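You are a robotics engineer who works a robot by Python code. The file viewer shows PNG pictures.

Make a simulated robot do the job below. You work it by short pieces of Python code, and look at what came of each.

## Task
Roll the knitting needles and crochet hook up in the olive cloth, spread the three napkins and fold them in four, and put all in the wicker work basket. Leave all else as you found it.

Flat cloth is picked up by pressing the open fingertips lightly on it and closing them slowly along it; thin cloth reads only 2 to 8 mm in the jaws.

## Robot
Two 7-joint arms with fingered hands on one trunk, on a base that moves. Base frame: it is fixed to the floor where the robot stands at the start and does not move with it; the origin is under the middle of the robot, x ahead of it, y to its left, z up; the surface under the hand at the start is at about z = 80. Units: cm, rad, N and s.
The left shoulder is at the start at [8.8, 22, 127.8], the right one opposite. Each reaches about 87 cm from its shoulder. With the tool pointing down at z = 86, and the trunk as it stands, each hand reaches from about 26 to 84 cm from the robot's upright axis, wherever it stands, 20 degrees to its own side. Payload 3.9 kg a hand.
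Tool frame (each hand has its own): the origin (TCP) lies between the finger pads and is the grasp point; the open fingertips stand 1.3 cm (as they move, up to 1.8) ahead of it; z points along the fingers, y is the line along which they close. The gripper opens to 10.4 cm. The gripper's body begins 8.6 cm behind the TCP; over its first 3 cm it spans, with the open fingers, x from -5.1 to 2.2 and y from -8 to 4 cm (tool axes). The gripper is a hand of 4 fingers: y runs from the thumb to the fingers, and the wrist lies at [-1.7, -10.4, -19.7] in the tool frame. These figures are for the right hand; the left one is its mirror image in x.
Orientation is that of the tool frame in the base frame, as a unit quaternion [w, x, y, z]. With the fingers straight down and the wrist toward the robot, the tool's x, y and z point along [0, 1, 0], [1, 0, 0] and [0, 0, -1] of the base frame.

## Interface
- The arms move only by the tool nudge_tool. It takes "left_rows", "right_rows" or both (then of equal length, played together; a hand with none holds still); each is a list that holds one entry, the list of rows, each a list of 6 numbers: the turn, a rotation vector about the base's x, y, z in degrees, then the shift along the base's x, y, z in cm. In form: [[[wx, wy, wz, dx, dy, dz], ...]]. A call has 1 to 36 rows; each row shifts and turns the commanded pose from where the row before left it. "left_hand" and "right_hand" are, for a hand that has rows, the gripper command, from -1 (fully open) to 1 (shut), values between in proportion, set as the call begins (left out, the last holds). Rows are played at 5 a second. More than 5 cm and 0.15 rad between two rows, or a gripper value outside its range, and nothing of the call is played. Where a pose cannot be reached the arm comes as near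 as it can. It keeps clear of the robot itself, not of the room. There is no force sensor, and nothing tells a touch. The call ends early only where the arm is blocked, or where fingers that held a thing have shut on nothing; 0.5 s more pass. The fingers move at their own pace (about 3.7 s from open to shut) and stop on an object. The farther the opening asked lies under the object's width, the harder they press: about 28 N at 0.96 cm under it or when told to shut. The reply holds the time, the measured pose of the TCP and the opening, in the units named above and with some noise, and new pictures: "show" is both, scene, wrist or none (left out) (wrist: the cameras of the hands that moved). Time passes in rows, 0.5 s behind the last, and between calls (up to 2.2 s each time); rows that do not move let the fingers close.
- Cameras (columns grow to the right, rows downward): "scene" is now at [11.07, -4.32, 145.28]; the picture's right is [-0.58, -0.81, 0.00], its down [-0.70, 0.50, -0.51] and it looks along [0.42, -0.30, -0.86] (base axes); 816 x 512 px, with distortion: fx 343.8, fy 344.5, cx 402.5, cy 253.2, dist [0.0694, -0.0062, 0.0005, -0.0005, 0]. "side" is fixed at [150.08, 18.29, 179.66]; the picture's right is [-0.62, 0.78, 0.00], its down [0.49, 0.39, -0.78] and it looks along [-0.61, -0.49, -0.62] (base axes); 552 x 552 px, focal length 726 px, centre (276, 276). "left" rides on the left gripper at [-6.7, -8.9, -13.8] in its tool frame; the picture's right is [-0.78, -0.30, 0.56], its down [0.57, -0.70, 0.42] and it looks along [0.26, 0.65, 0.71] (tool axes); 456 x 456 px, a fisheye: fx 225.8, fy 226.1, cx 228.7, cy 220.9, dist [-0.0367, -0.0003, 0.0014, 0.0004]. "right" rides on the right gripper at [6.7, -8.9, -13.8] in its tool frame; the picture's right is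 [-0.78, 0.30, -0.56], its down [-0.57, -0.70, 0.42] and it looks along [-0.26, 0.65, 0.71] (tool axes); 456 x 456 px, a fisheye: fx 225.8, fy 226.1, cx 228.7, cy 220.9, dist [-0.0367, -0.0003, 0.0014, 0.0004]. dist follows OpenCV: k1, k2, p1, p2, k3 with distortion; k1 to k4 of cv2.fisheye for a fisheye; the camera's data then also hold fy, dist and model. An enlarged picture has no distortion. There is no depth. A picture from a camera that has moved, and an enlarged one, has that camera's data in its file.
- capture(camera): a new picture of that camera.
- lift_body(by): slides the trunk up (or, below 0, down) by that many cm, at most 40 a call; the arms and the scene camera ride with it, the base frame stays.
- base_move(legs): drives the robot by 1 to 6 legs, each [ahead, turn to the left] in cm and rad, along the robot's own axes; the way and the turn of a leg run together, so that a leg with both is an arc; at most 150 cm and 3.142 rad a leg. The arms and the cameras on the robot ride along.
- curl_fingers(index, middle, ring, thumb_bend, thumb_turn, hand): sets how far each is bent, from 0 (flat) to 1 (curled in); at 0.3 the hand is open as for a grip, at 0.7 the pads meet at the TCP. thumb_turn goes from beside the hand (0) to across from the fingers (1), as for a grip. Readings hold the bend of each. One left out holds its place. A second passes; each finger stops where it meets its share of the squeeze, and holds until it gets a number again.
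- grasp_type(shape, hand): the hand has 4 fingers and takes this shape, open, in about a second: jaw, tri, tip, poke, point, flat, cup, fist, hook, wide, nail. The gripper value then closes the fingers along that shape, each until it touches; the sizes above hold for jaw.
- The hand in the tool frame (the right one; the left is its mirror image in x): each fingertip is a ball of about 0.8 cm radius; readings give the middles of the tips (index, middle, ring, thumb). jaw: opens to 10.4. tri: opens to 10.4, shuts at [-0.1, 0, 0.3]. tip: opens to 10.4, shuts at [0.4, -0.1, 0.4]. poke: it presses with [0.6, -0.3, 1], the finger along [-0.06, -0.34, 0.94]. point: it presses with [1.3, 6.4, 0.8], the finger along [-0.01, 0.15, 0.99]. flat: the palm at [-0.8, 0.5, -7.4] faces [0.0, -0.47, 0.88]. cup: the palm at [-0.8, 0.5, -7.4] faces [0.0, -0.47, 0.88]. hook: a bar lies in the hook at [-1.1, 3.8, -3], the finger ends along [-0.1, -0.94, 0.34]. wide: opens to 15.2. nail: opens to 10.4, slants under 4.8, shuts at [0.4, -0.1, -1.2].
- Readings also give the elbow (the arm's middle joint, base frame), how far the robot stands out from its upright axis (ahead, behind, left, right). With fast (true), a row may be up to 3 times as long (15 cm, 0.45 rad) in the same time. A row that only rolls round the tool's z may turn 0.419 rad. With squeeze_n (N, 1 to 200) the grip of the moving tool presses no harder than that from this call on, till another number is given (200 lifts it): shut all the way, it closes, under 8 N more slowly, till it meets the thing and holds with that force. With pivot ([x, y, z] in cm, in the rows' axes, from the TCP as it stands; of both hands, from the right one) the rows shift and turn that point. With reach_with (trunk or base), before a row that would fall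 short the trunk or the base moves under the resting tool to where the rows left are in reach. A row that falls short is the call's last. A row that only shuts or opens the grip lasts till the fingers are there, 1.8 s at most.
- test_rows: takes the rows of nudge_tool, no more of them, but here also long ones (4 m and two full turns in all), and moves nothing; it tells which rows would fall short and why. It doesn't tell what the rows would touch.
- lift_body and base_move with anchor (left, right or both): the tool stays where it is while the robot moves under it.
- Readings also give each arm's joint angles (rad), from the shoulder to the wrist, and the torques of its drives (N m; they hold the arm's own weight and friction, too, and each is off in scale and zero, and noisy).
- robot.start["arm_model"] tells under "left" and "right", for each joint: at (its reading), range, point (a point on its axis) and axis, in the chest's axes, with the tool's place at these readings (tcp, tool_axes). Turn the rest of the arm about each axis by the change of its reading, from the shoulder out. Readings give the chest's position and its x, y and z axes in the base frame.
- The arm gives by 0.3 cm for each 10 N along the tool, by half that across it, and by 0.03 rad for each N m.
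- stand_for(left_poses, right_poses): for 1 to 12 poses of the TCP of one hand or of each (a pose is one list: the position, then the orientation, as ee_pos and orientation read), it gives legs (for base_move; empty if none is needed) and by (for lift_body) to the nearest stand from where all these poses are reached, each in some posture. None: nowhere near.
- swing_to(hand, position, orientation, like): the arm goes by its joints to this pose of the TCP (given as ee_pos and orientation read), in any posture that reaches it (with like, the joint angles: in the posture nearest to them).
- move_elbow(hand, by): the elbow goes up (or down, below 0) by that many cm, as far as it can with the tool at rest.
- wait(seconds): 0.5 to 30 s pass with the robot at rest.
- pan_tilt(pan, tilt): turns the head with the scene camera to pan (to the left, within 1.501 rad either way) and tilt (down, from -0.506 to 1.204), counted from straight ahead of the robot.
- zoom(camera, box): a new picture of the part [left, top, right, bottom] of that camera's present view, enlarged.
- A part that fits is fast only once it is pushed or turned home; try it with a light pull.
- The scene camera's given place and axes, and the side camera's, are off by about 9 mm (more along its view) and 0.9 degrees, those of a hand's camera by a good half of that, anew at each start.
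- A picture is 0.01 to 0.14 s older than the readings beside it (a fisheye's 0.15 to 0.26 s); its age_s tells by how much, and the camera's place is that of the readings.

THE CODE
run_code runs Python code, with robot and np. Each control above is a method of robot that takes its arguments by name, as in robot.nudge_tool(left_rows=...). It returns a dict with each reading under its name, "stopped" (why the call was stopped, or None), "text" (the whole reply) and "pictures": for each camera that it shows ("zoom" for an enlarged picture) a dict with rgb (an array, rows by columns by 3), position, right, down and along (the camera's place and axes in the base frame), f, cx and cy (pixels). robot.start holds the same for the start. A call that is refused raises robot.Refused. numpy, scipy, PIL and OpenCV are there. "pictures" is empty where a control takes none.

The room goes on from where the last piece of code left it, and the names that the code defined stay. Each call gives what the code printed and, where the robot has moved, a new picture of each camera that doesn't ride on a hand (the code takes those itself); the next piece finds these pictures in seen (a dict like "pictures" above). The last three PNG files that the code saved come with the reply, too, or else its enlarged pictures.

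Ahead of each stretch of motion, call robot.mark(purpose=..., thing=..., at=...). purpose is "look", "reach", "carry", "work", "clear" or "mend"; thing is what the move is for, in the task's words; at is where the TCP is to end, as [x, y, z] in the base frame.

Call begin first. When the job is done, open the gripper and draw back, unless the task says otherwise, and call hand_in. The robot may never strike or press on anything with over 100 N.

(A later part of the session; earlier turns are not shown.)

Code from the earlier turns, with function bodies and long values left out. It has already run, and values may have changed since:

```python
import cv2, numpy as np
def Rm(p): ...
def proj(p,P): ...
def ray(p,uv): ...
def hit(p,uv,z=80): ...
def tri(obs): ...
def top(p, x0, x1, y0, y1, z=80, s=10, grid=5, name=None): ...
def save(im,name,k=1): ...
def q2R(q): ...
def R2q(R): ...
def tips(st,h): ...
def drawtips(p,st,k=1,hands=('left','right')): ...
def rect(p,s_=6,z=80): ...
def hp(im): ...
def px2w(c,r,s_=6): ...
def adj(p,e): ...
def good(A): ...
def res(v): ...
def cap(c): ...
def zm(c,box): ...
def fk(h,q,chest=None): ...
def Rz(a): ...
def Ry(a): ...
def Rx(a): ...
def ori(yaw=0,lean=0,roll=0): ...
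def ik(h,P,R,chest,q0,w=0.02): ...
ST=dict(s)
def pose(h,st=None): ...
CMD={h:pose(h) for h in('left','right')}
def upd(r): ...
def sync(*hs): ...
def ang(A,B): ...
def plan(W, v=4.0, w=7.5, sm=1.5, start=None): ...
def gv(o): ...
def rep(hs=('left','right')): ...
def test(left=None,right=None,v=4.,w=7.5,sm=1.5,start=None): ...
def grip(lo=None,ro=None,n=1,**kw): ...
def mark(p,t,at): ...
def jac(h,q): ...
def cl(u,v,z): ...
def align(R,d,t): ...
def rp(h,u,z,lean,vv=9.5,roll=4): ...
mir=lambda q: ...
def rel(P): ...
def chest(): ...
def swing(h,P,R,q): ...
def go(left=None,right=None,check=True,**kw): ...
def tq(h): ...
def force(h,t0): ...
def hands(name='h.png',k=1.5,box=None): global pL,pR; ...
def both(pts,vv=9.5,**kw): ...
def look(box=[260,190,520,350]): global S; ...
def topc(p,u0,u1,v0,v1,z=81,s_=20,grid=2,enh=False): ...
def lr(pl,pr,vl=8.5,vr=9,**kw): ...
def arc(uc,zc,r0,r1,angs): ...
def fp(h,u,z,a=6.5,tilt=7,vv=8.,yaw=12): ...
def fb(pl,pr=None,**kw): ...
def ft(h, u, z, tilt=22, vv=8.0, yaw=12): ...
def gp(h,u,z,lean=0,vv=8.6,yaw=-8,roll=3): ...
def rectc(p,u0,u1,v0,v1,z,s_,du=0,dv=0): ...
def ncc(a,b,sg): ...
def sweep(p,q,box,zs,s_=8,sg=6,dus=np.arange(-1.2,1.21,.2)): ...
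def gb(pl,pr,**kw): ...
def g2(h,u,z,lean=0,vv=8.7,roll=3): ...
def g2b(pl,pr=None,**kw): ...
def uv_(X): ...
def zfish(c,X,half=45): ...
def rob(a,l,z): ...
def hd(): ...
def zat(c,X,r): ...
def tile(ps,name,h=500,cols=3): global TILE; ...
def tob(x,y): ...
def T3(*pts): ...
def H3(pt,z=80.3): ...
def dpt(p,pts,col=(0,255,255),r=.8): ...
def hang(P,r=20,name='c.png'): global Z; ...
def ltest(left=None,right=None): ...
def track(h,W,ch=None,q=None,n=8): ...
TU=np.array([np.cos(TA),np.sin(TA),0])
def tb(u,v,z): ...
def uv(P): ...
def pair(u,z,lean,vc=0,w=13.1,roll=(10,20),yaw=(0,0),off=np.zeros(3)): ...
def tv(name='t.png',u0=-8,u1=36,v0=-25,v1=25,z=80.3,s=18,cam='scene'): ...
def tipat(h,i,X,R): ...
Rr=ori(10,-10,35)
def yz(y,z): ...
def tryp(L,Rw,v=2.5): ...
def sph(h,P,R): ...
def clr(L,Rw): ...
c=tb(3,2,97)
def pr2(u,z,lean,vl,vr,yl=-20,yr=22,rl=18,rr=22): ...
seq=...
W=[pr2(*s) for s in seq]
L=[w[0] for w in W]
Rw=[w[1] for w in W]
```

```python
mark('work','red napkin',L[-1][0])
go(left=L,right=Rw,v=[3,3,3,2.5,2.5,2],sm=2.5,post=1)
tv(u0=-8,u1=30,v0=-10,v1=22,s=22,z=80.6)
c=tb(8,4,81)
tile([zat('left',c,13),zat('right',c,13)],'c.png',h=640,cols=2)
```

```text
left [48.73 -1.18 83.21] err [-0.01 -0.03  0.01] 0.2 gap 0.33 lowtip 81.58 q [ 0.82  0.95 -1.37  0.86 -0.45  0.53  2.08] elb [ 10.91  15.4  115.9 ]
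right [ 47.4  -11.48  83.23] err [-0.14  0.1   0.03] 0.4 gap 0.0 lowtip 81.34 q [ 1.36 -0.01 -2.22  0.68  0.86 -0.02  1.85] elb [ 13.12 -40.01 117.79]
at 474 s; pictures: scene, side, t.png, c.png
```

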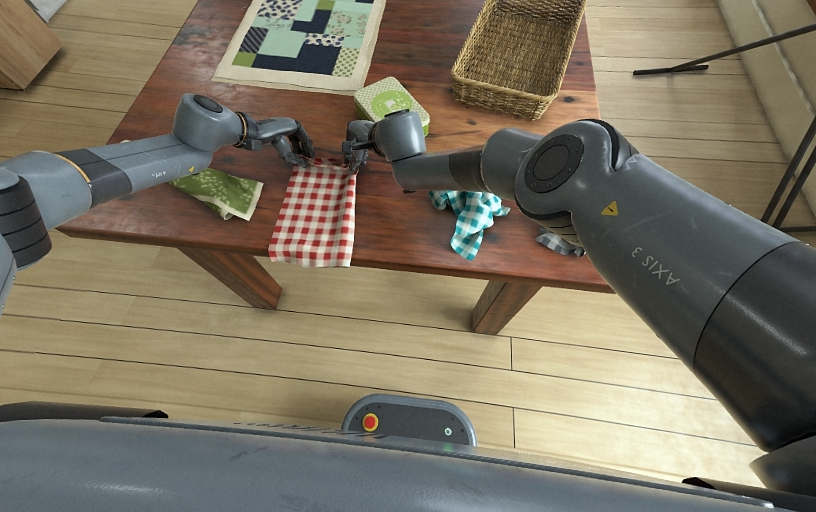

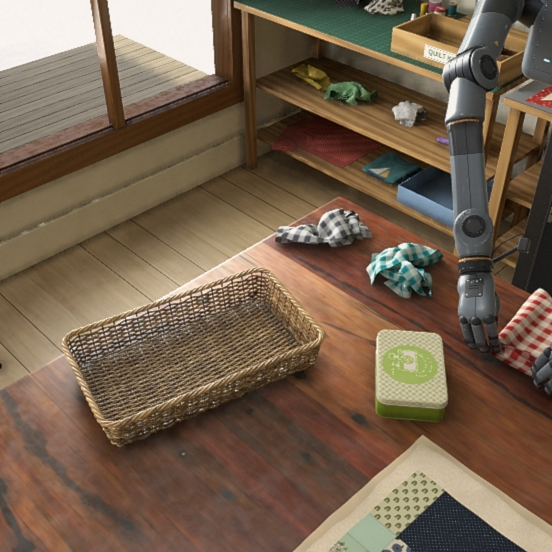

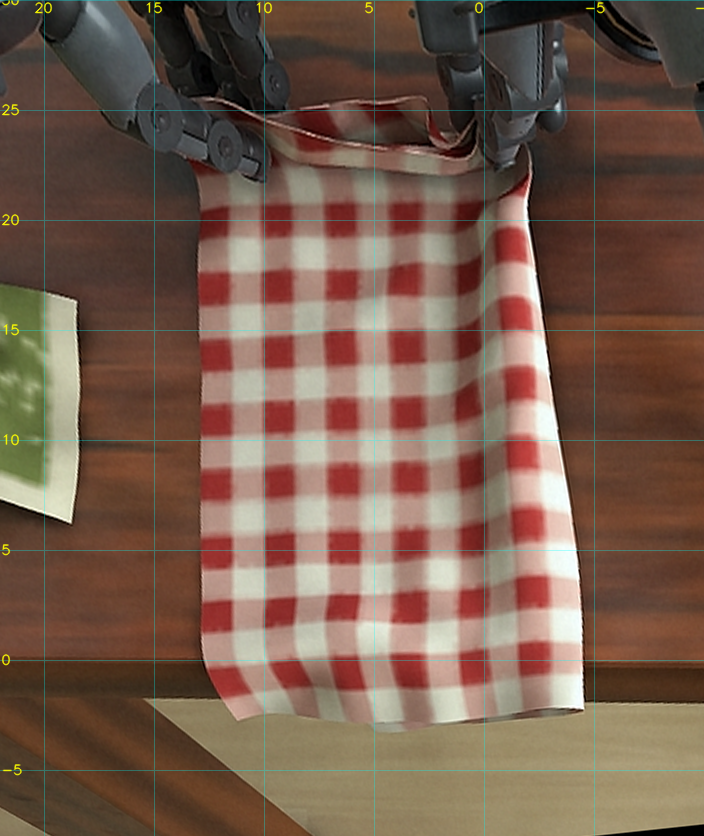

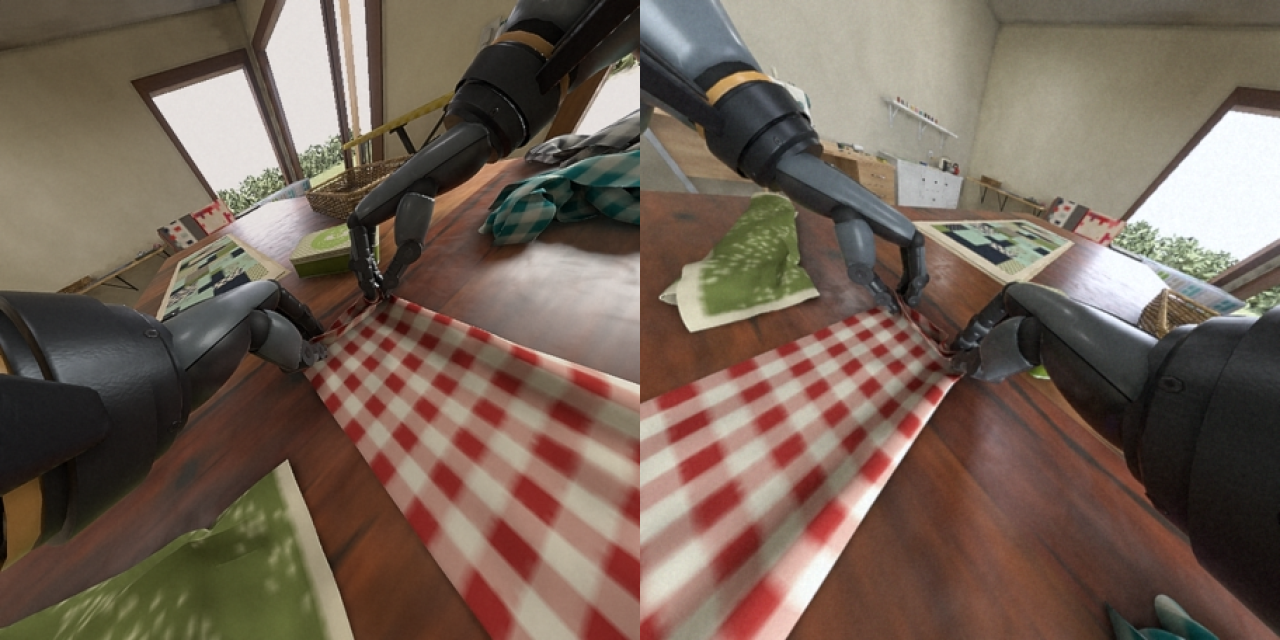

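```python
Pl,Rl=CMD['left']
mark('mend','red napkin',tb(-7,12,82))
go(left=[(Pl+0.8*TU+[0,0,.2],Rl)],lo=3.5,v=.3,post=1,quiet=True)
Rg=ori(-20,-58,-2)
L=[(tb(24,12,89),Rl),(tb(8,14,92),ori(-22,-30,-10)),(tb(-5,13.5,87),Rg),(tb(-7,12.5,82),Rg)]
go(left=L,v=3.5,sm=2)
tv(u0=-8,u1=30,v0=-10,v1=22,s=22,z=80.6)
c=tb(-2,8,79.5)
tile([zat('scene',c,7),zat('left',c,7),zat('right',c,8)],'c.png',h=600,cols=2)
```

```text
left [19.77  5.23 82.04] err [-0.01  0.01  0.04] 0.2 gap 3.33 lowtip 78.84 q [-0.67  0.23  0.01  1.55 -0.39  0.88  0.57] elb [-27.11   5.4  103.11]
at 479 s; pictures: scene, side, t.png, c.png
```

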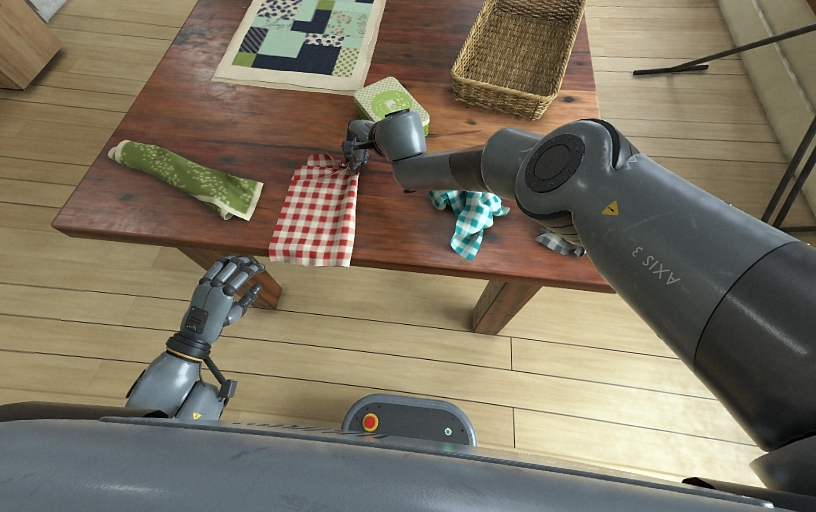

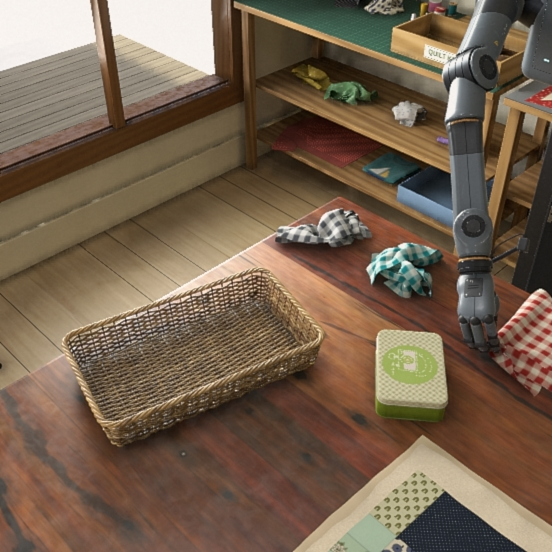

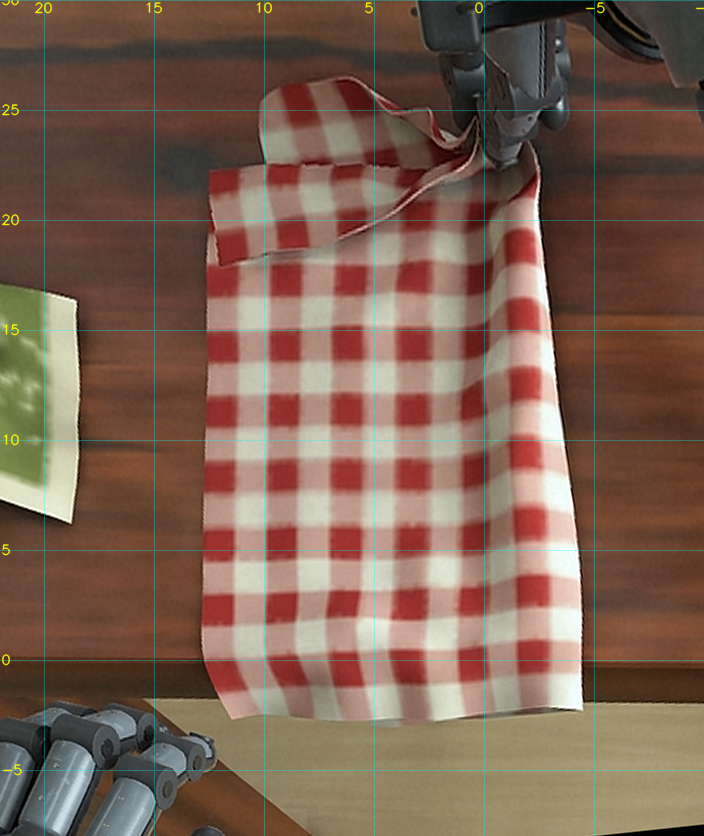

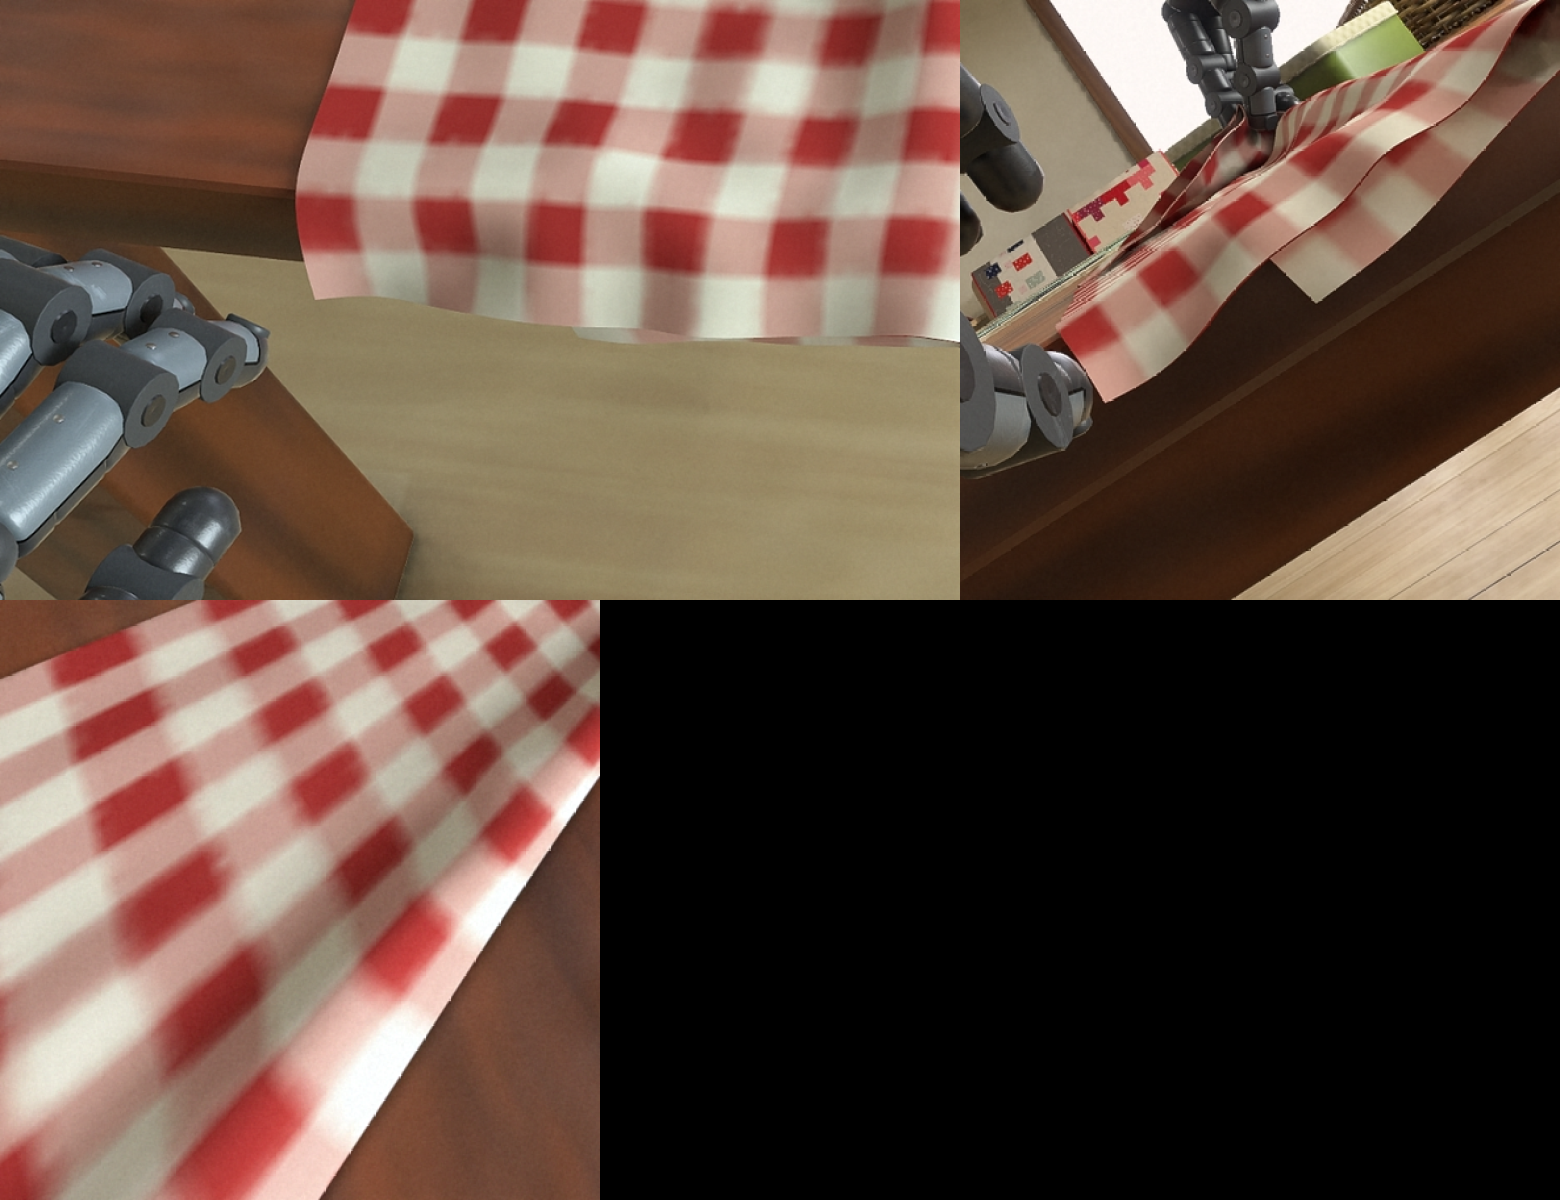

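```python
for n,a in dict(L3=((315,298),(1105,402)),L4=((578,335),(1316,302)),sq=((325,225),(1085,340)),sq2=((445,228),(1175,280))).items():
    r=T3(*a);print(n,uv(r[0]),r[1])
print([uv(t) for t in tips(ST,'left')])
```

```text
L3 [-1.64 12.6  78.11] [0.03, 0.03]
L4 [-1.61  6.26 77.32] [0.05, 0.05]
sq [-0.38 12.2  79.68] [0.01, 0.01]
sq2 [-0.23  9.12 79.77] [0.12, 0.12]
[array([-5.68, 11.19, 83.88]), array([-5.15, 13.2 , 83.92]), array([-4.84, 15.31, 84.21]), array([-8.08, 12.72, 79.64])]
at 479 s; pictures: none, as the robot has not moved
```

```python
Rg=ori(-16,-65,-2)
mark('mend','red napkin',tb(-1.1,11,81.2))
go(left=[(tb(-4,11.4,79.5),Rg),(tb(-0.35,11.0,79.6),Rg)],v=[1.5,1.2],lo=4.6,pre=1)
print([uv(t) for t in tips(ST,'left')])
Z1=[zat('scene',c,7),zat('left',c,7)]
go(left=[(tb(-1.1,11,81.2),Rg)],v=.4,lo=0,squeeze_n=15,post=4)
print(np.array(ST['left_fingertips']))
tile(Z1+[zat('scene',c,7),zat('left',c,7)],'c.png',h=520,cols=2)
```

```text
left [26.19  2.95 79.63] err [-0.03 -0.02  0.03] 0.5 gap 4.35 lowtip 75.86 q [-0.44  0.21 -0.08  1.33 -0.17  0.93  0.34] elb [-20.8    4.79  99.98]
[array([ 1.07,  9.67, 82.2 ]), array([ 1.5 , 11.8 , 82.26]), array([ 1.54, 13.93, 82.31]), array([-1.47, 11.12, 76.66])]
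left [25.45  3.02 81.31] err [-0.02 -0.03  0.11] 0.4 gap 0.0 lowtip 79.71 q [-0.49  0.21 -0.07  1.42 -0.18  0.89  0.36] elb [-22.41   4.89 100.61]
[[-0.69  0.58  0.49]
 [ 1.14  0.26  0.37]
 [ 2.9   0.05  0.02]
 [ 0.13 -0.69  0.41]]
at 484 s; pictures: scene, side, c.png
```

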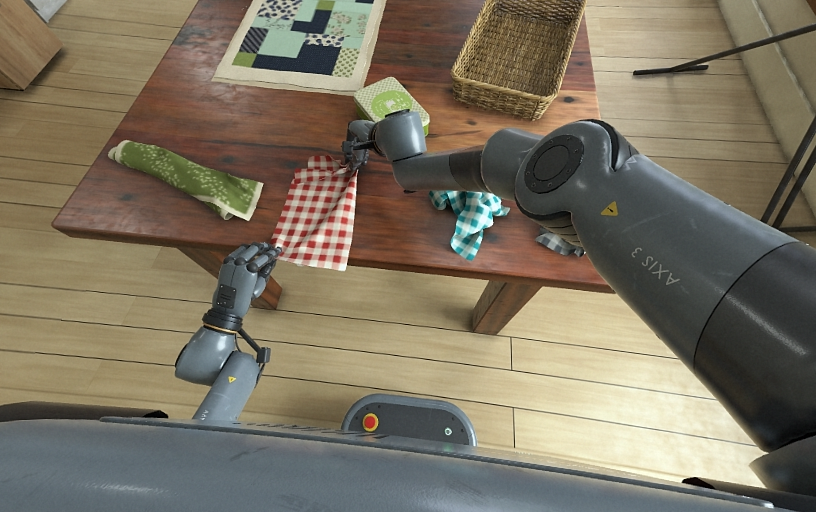

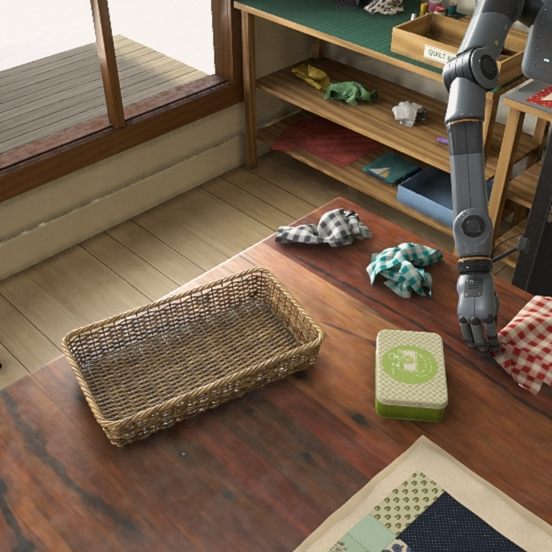

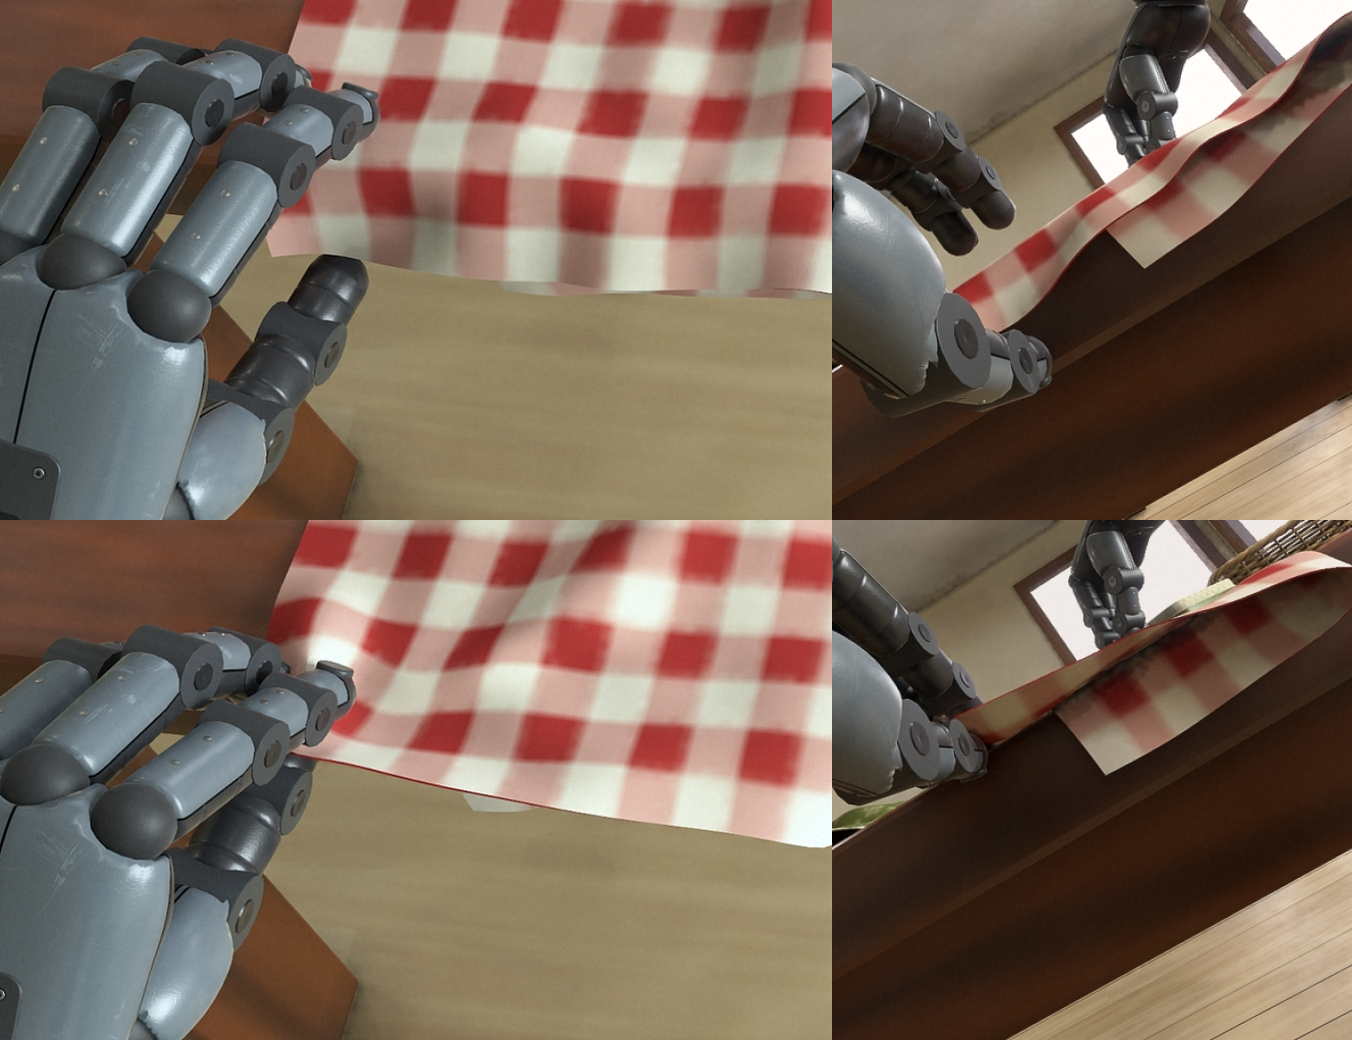

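```python
Pr,Rr=CMD['right']
mark('clear','red napkin',tb(12,-14,95))
grip(ro=3.6,n=4)
L=[(tb(0,10.5,86),ori(-14,-55,-5)),(tb(3,8,97),ori(-10,-40,-15)),(tb(5,7,108),ori(-8,-28,-25))]
Rw=[(Pr+[0.5,-1,5],Rr),(tb(16,-9,94),ori(22,-3,35)),(tb(6,-10,93),ori(10,0,55))]
mark('mend','red napkin',L[-1][0])
go(left=L,right=Rw,v=3,sm=2,post=2)
c=tb(6,4,90)
tile([zat('scene',c,15),zat('left',c,15),zat('right',c,15)],'c.png',h=640,cols=2)
```

```text
right [ 47.46 -11.63  83.25] err [-0.08 -0.05  0.05] 0.3 gap 3.54 lowtip 81.46 q [ 1.35 -0.01 -2.22  0.68  0.86 -0.02  1.85] elb [ 13.11 -39.99 117.81]
left [ 31.08  -1.61 108.09] err [0.01 0.01 0.09] 0.2 gap 0.0 lowtip 106.22 q [-0.64  1.35  0.15  2.39  0.31 -0.23  1.3 ] elb [-15.19  27.   122.21]
right [ 30.03 -18.78  93.13] err [-0.08 -0.16  0.13] 0.3 gap 3.54 lowtip 89.69 q [ 0.74  0.81 -1.37  1.82  0.21 -0.19  1.94] elb [  2.59 -64.31 112.21]
at 491 s; pictures: scene, side, c.png
```

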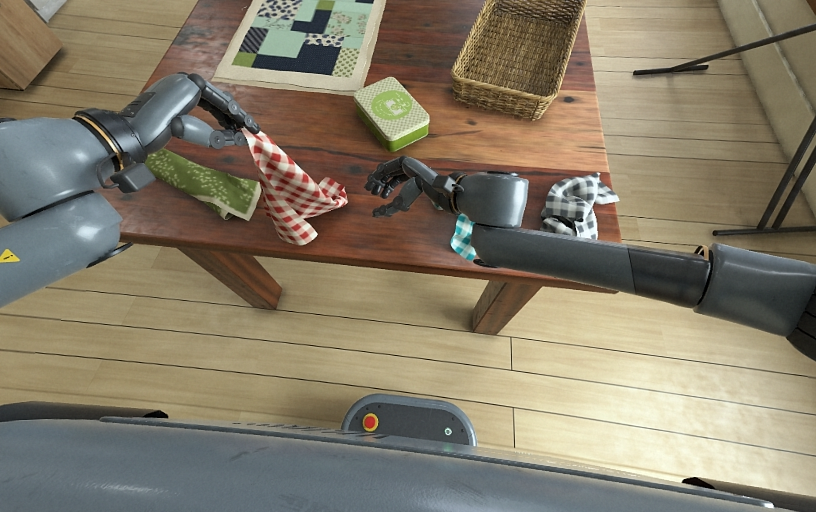

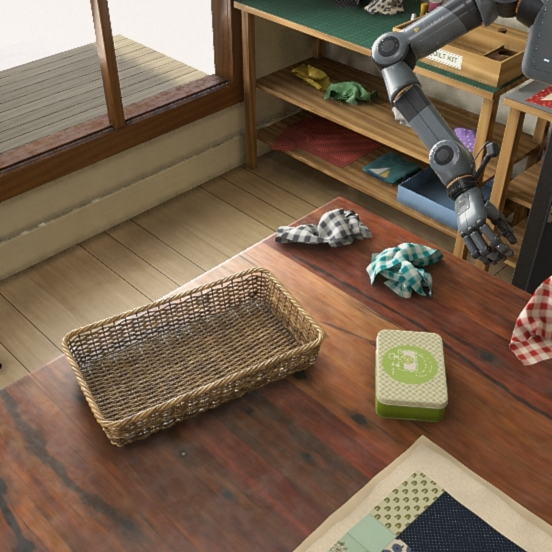

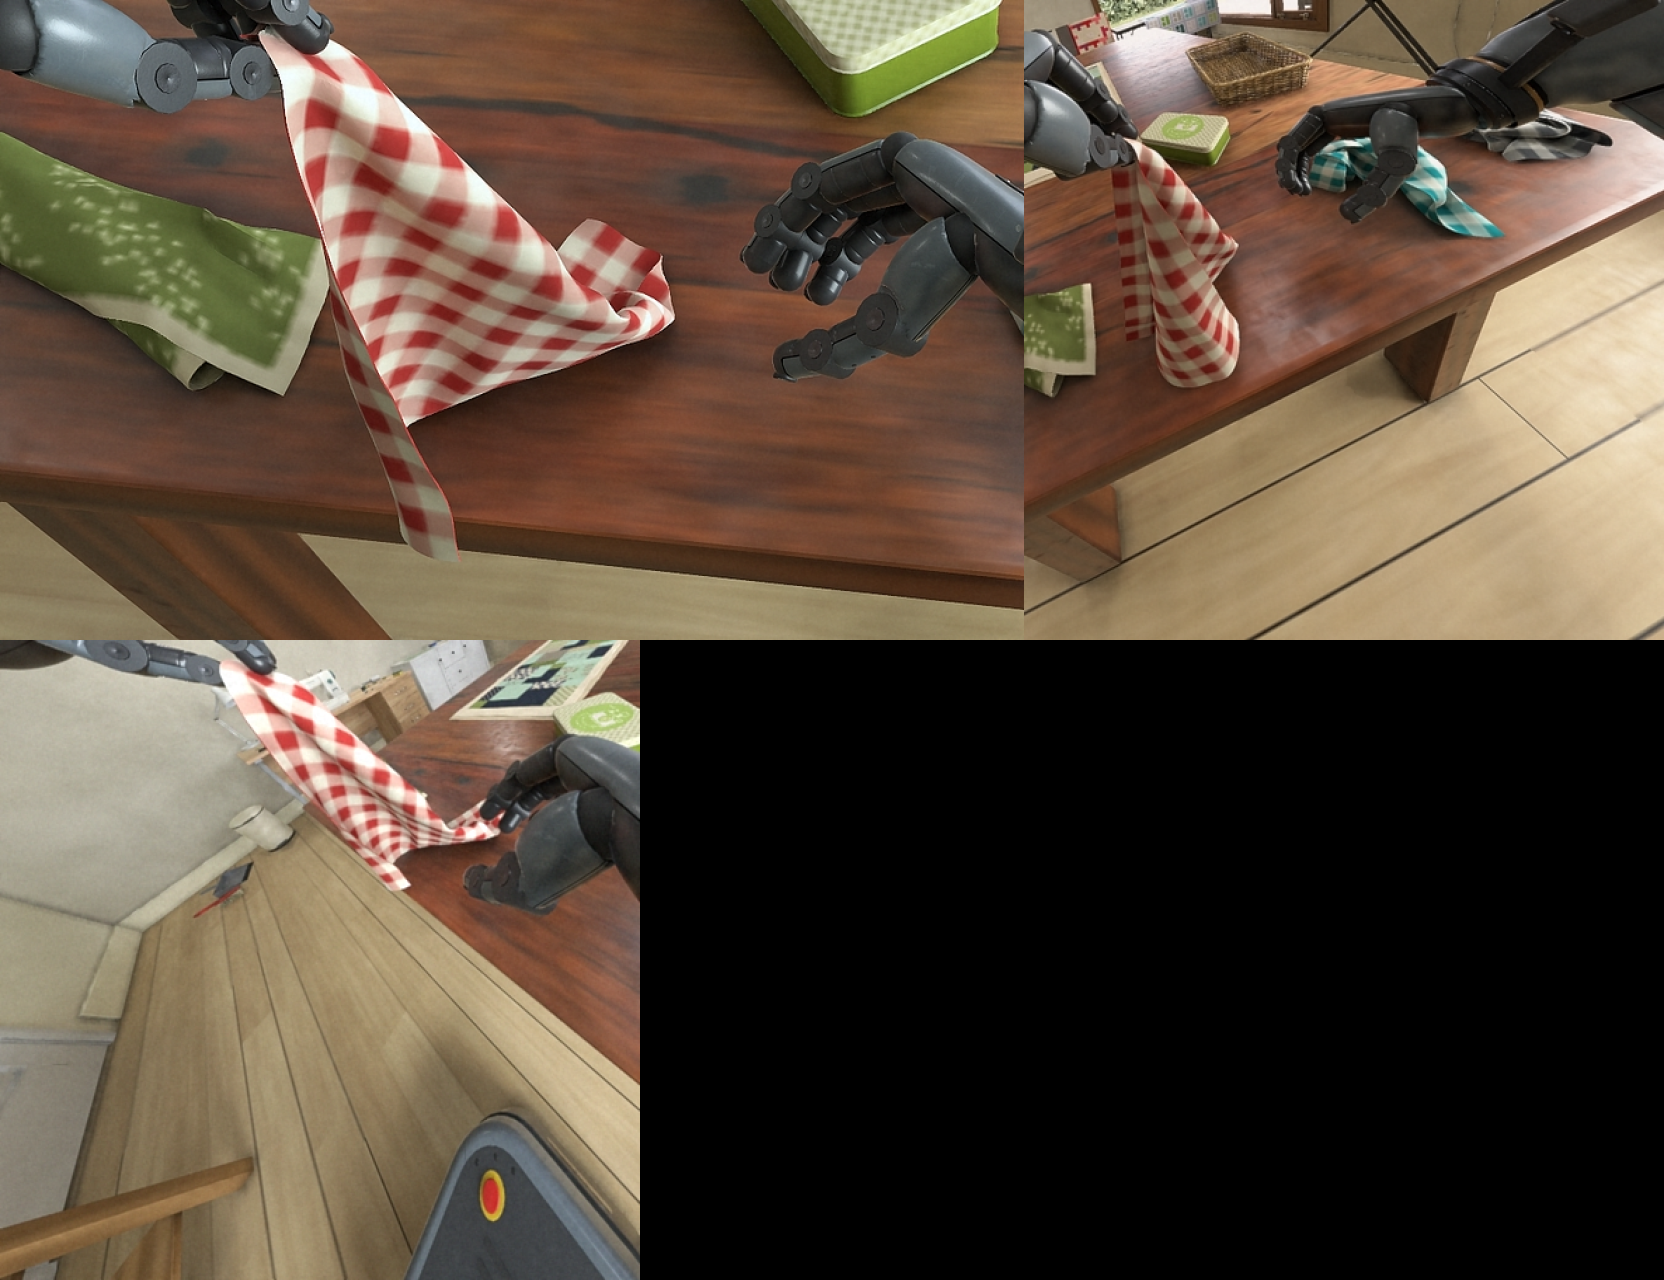

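```python
c=tb(5,4,86)
tile([zat('scene',c,12),zat('left',c,11),zat('right',c,11)],'c.png',h=640,cols=2)
```

```text
at 493 s; pictures: c.png
```

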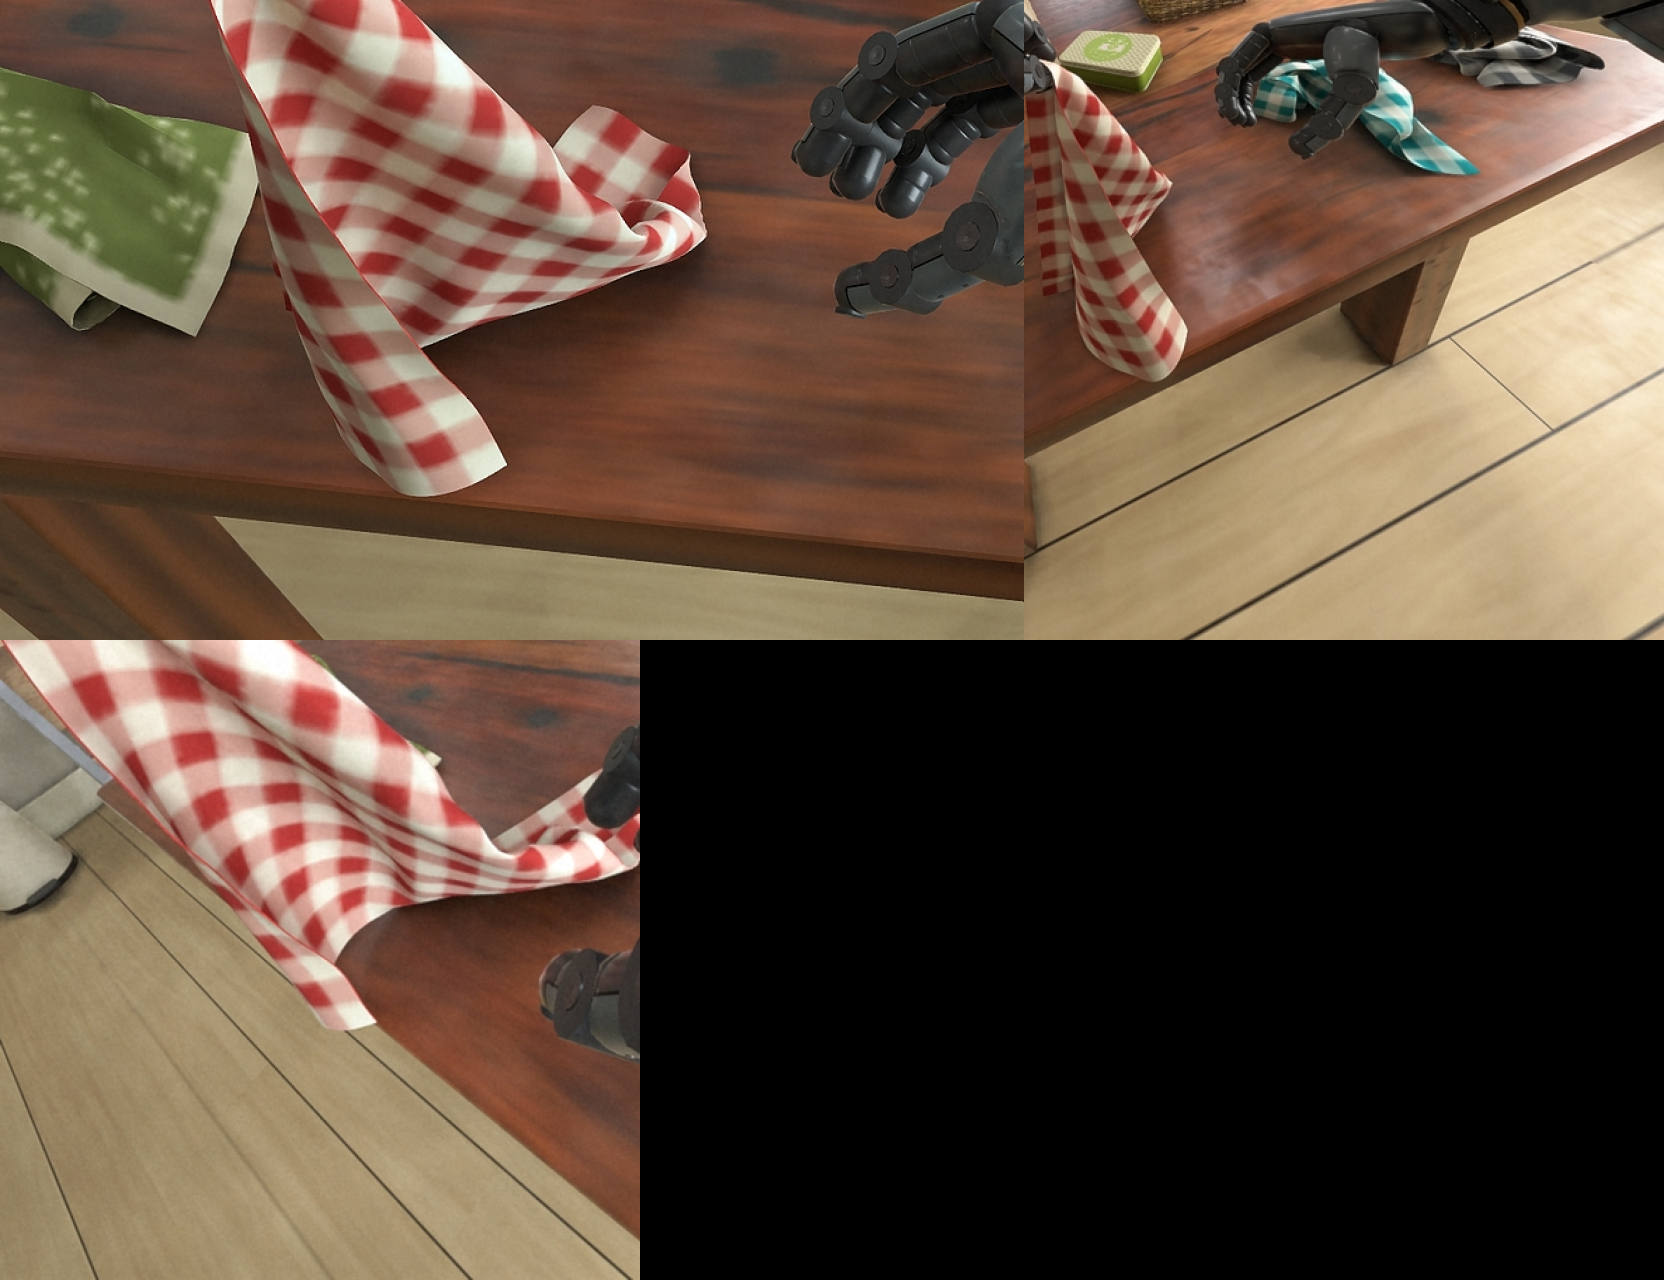

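```python
r=T3((506,464),(375,1021),(1186,335));print(uv(r[0]),r[1]);C0=r[0]
r=T3((430,451),(315,995));print(uv(r[0]),r[1])
Pl=tb(7,6,116);Cn=C0+Pl-CMD['left'][0];print(uv(Cn))
Rr=ori(8,0,80);Pr=Cn+[0,0,1.7]-7*Rr[:,2]
mark('reach','red napkin',Pr)
go(left=[(Pl,None)],right=[(Pr,Rr)],v=1.5,w=5,sm=3,post=4)
```

```text
[ 0.48  3.51 83.01] [0.17, 0.09, 0.1]
[-0.1   6.02 84.48] [0.11, 0.11]
[ 2.48  2.51 91.01]
left [ 32.93  -2.82 116.06] err [-0.01  0.02  0.06] 0.2 gap 0.0 lowtip 114.19 q [-0.76  1.56  0.5   2.42  0.54 -0.28  1.38] elb [-12.71  27.49 128.49]
right [ 28.98 -12.71  94.04] err [-0.03 -0.09  0.12] 0.3 gap 3.54 lowtip 90.06 q [ 0.45  0.51 -1.16  1.62  0.2   0.1   1.87] elb [ -2.3  -57.99 103.41]
at 496 s; pictures: scene, side
```

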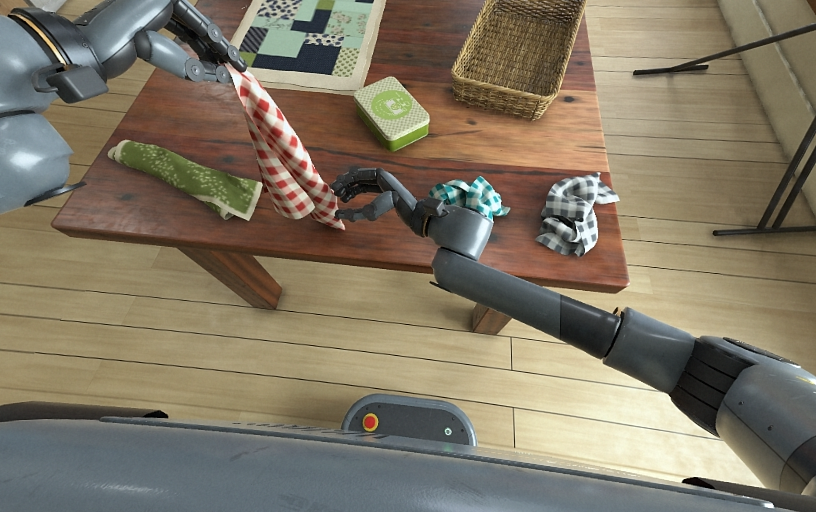

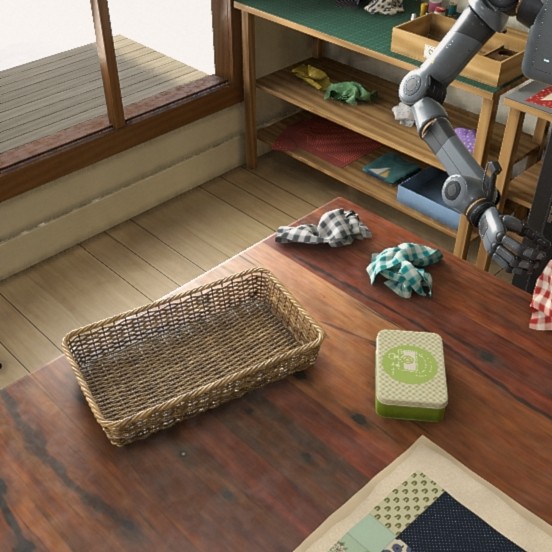

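```python
c=Cn+[0,2,2]
tile([zat('scene',c,8),zat('left',c,8),zat('right',c,7)],'c.png',h=640,cols=2)
```

```text
at 497 s; pictures: c.png
```

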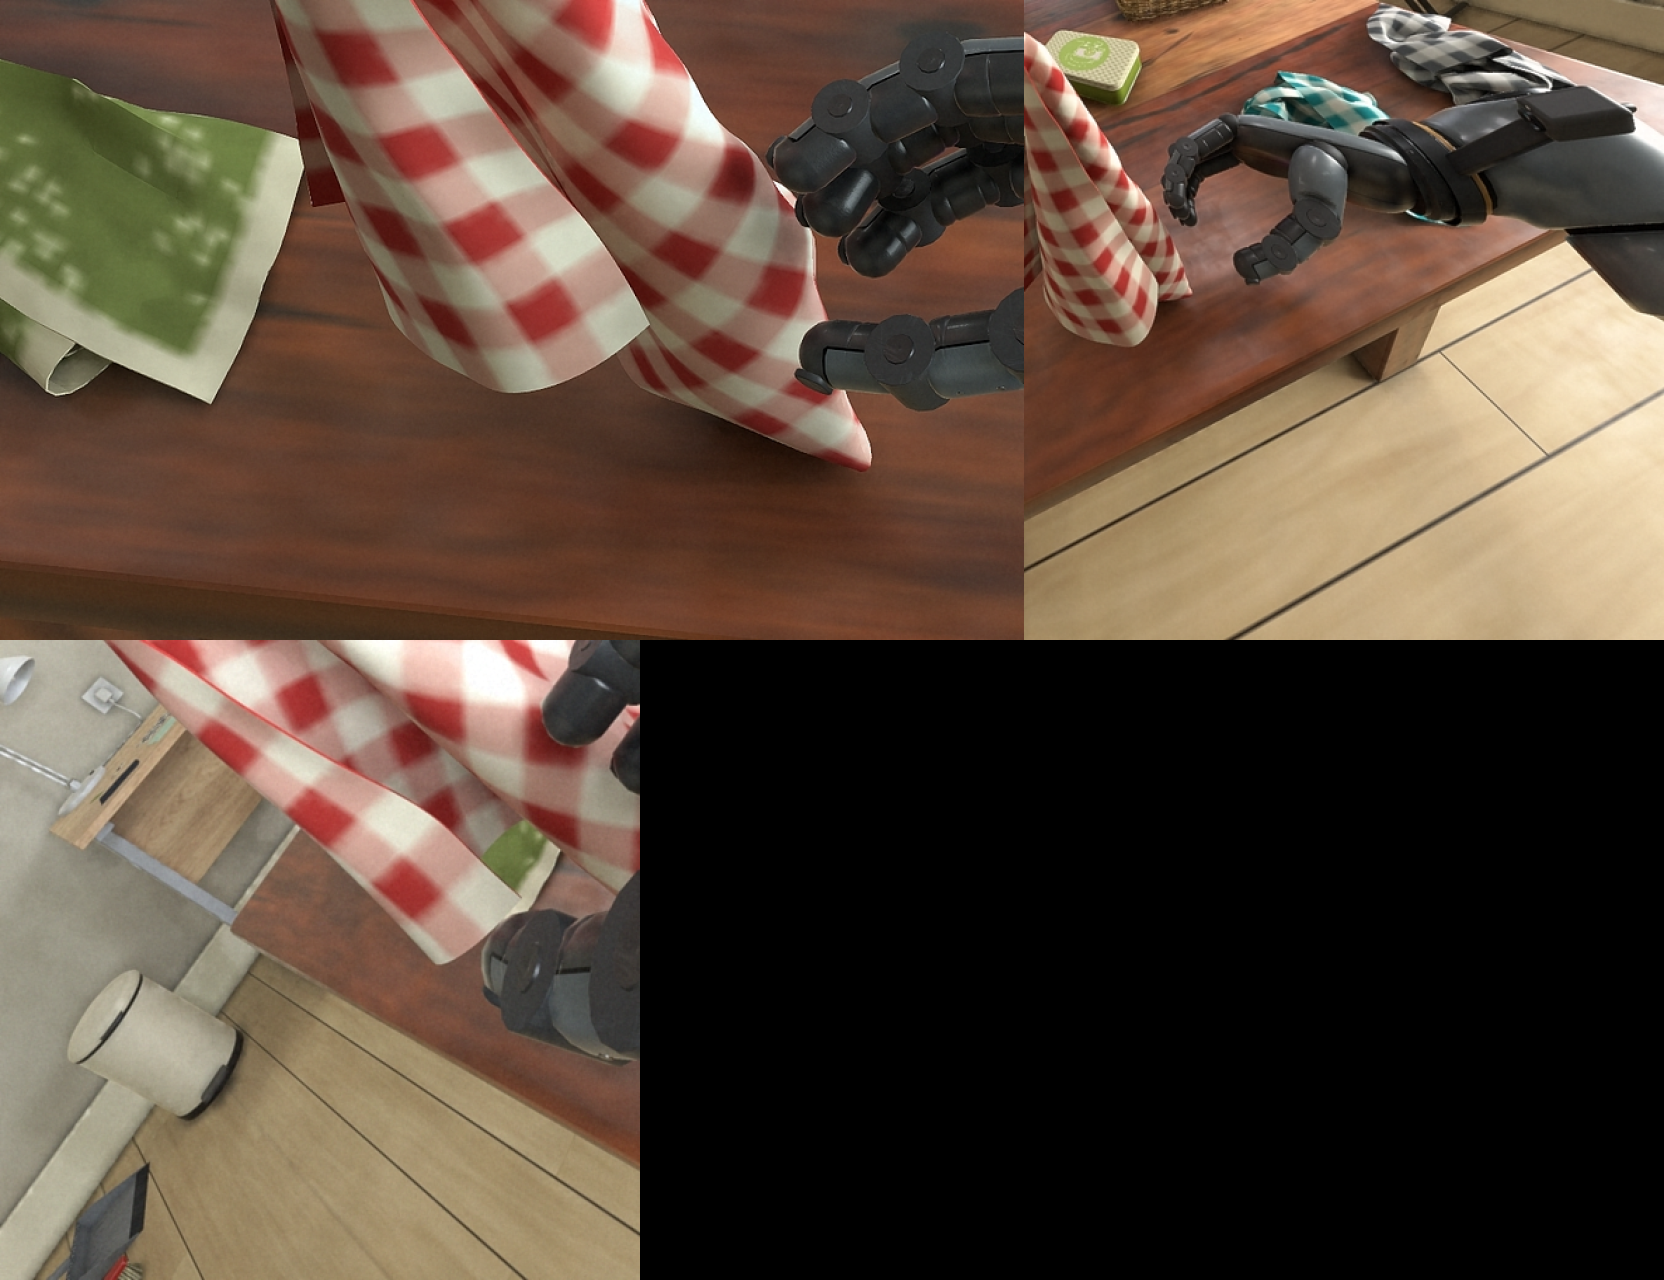

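```python
for n,a in dict(C=((649,323),(521,897),(1158,297)),sq1=((543,312),(410,892)),sq2=((484,230),(320,817)),bulge=((520,392),(445,963)),behind=((778,290),(560,822)),hem=((597,232),(420,805))).items():
    r=T3(*a);print(n,uv(r[0]),r[1])
```

```text
C [ 3.8   1.69 90.82] [0.21, 0.15, 0.28]
sq1 [ 2.87  3.92 92.54] [0.08, 0.08]
sq2 [ 3.19  4.63 95.54] [0.07, 0.07]
bulge [ 2.05  5.1  89.87] [0.06, 0.06]
behind [ 4.58 -1.91 92.76] [0.39, 0.39]
hem [ 4.41  2.44 94.22] [0.0, 0.0]
at 497 s; pictures: none, as the robot has not moved
```

```python
hands()
ps=[cap('scene'),cap('left'),cap('right'),cap('side')]
tile(ps,'a.png',600,2)
```

```text
at 497 s; pictures: h.png, a.png
```

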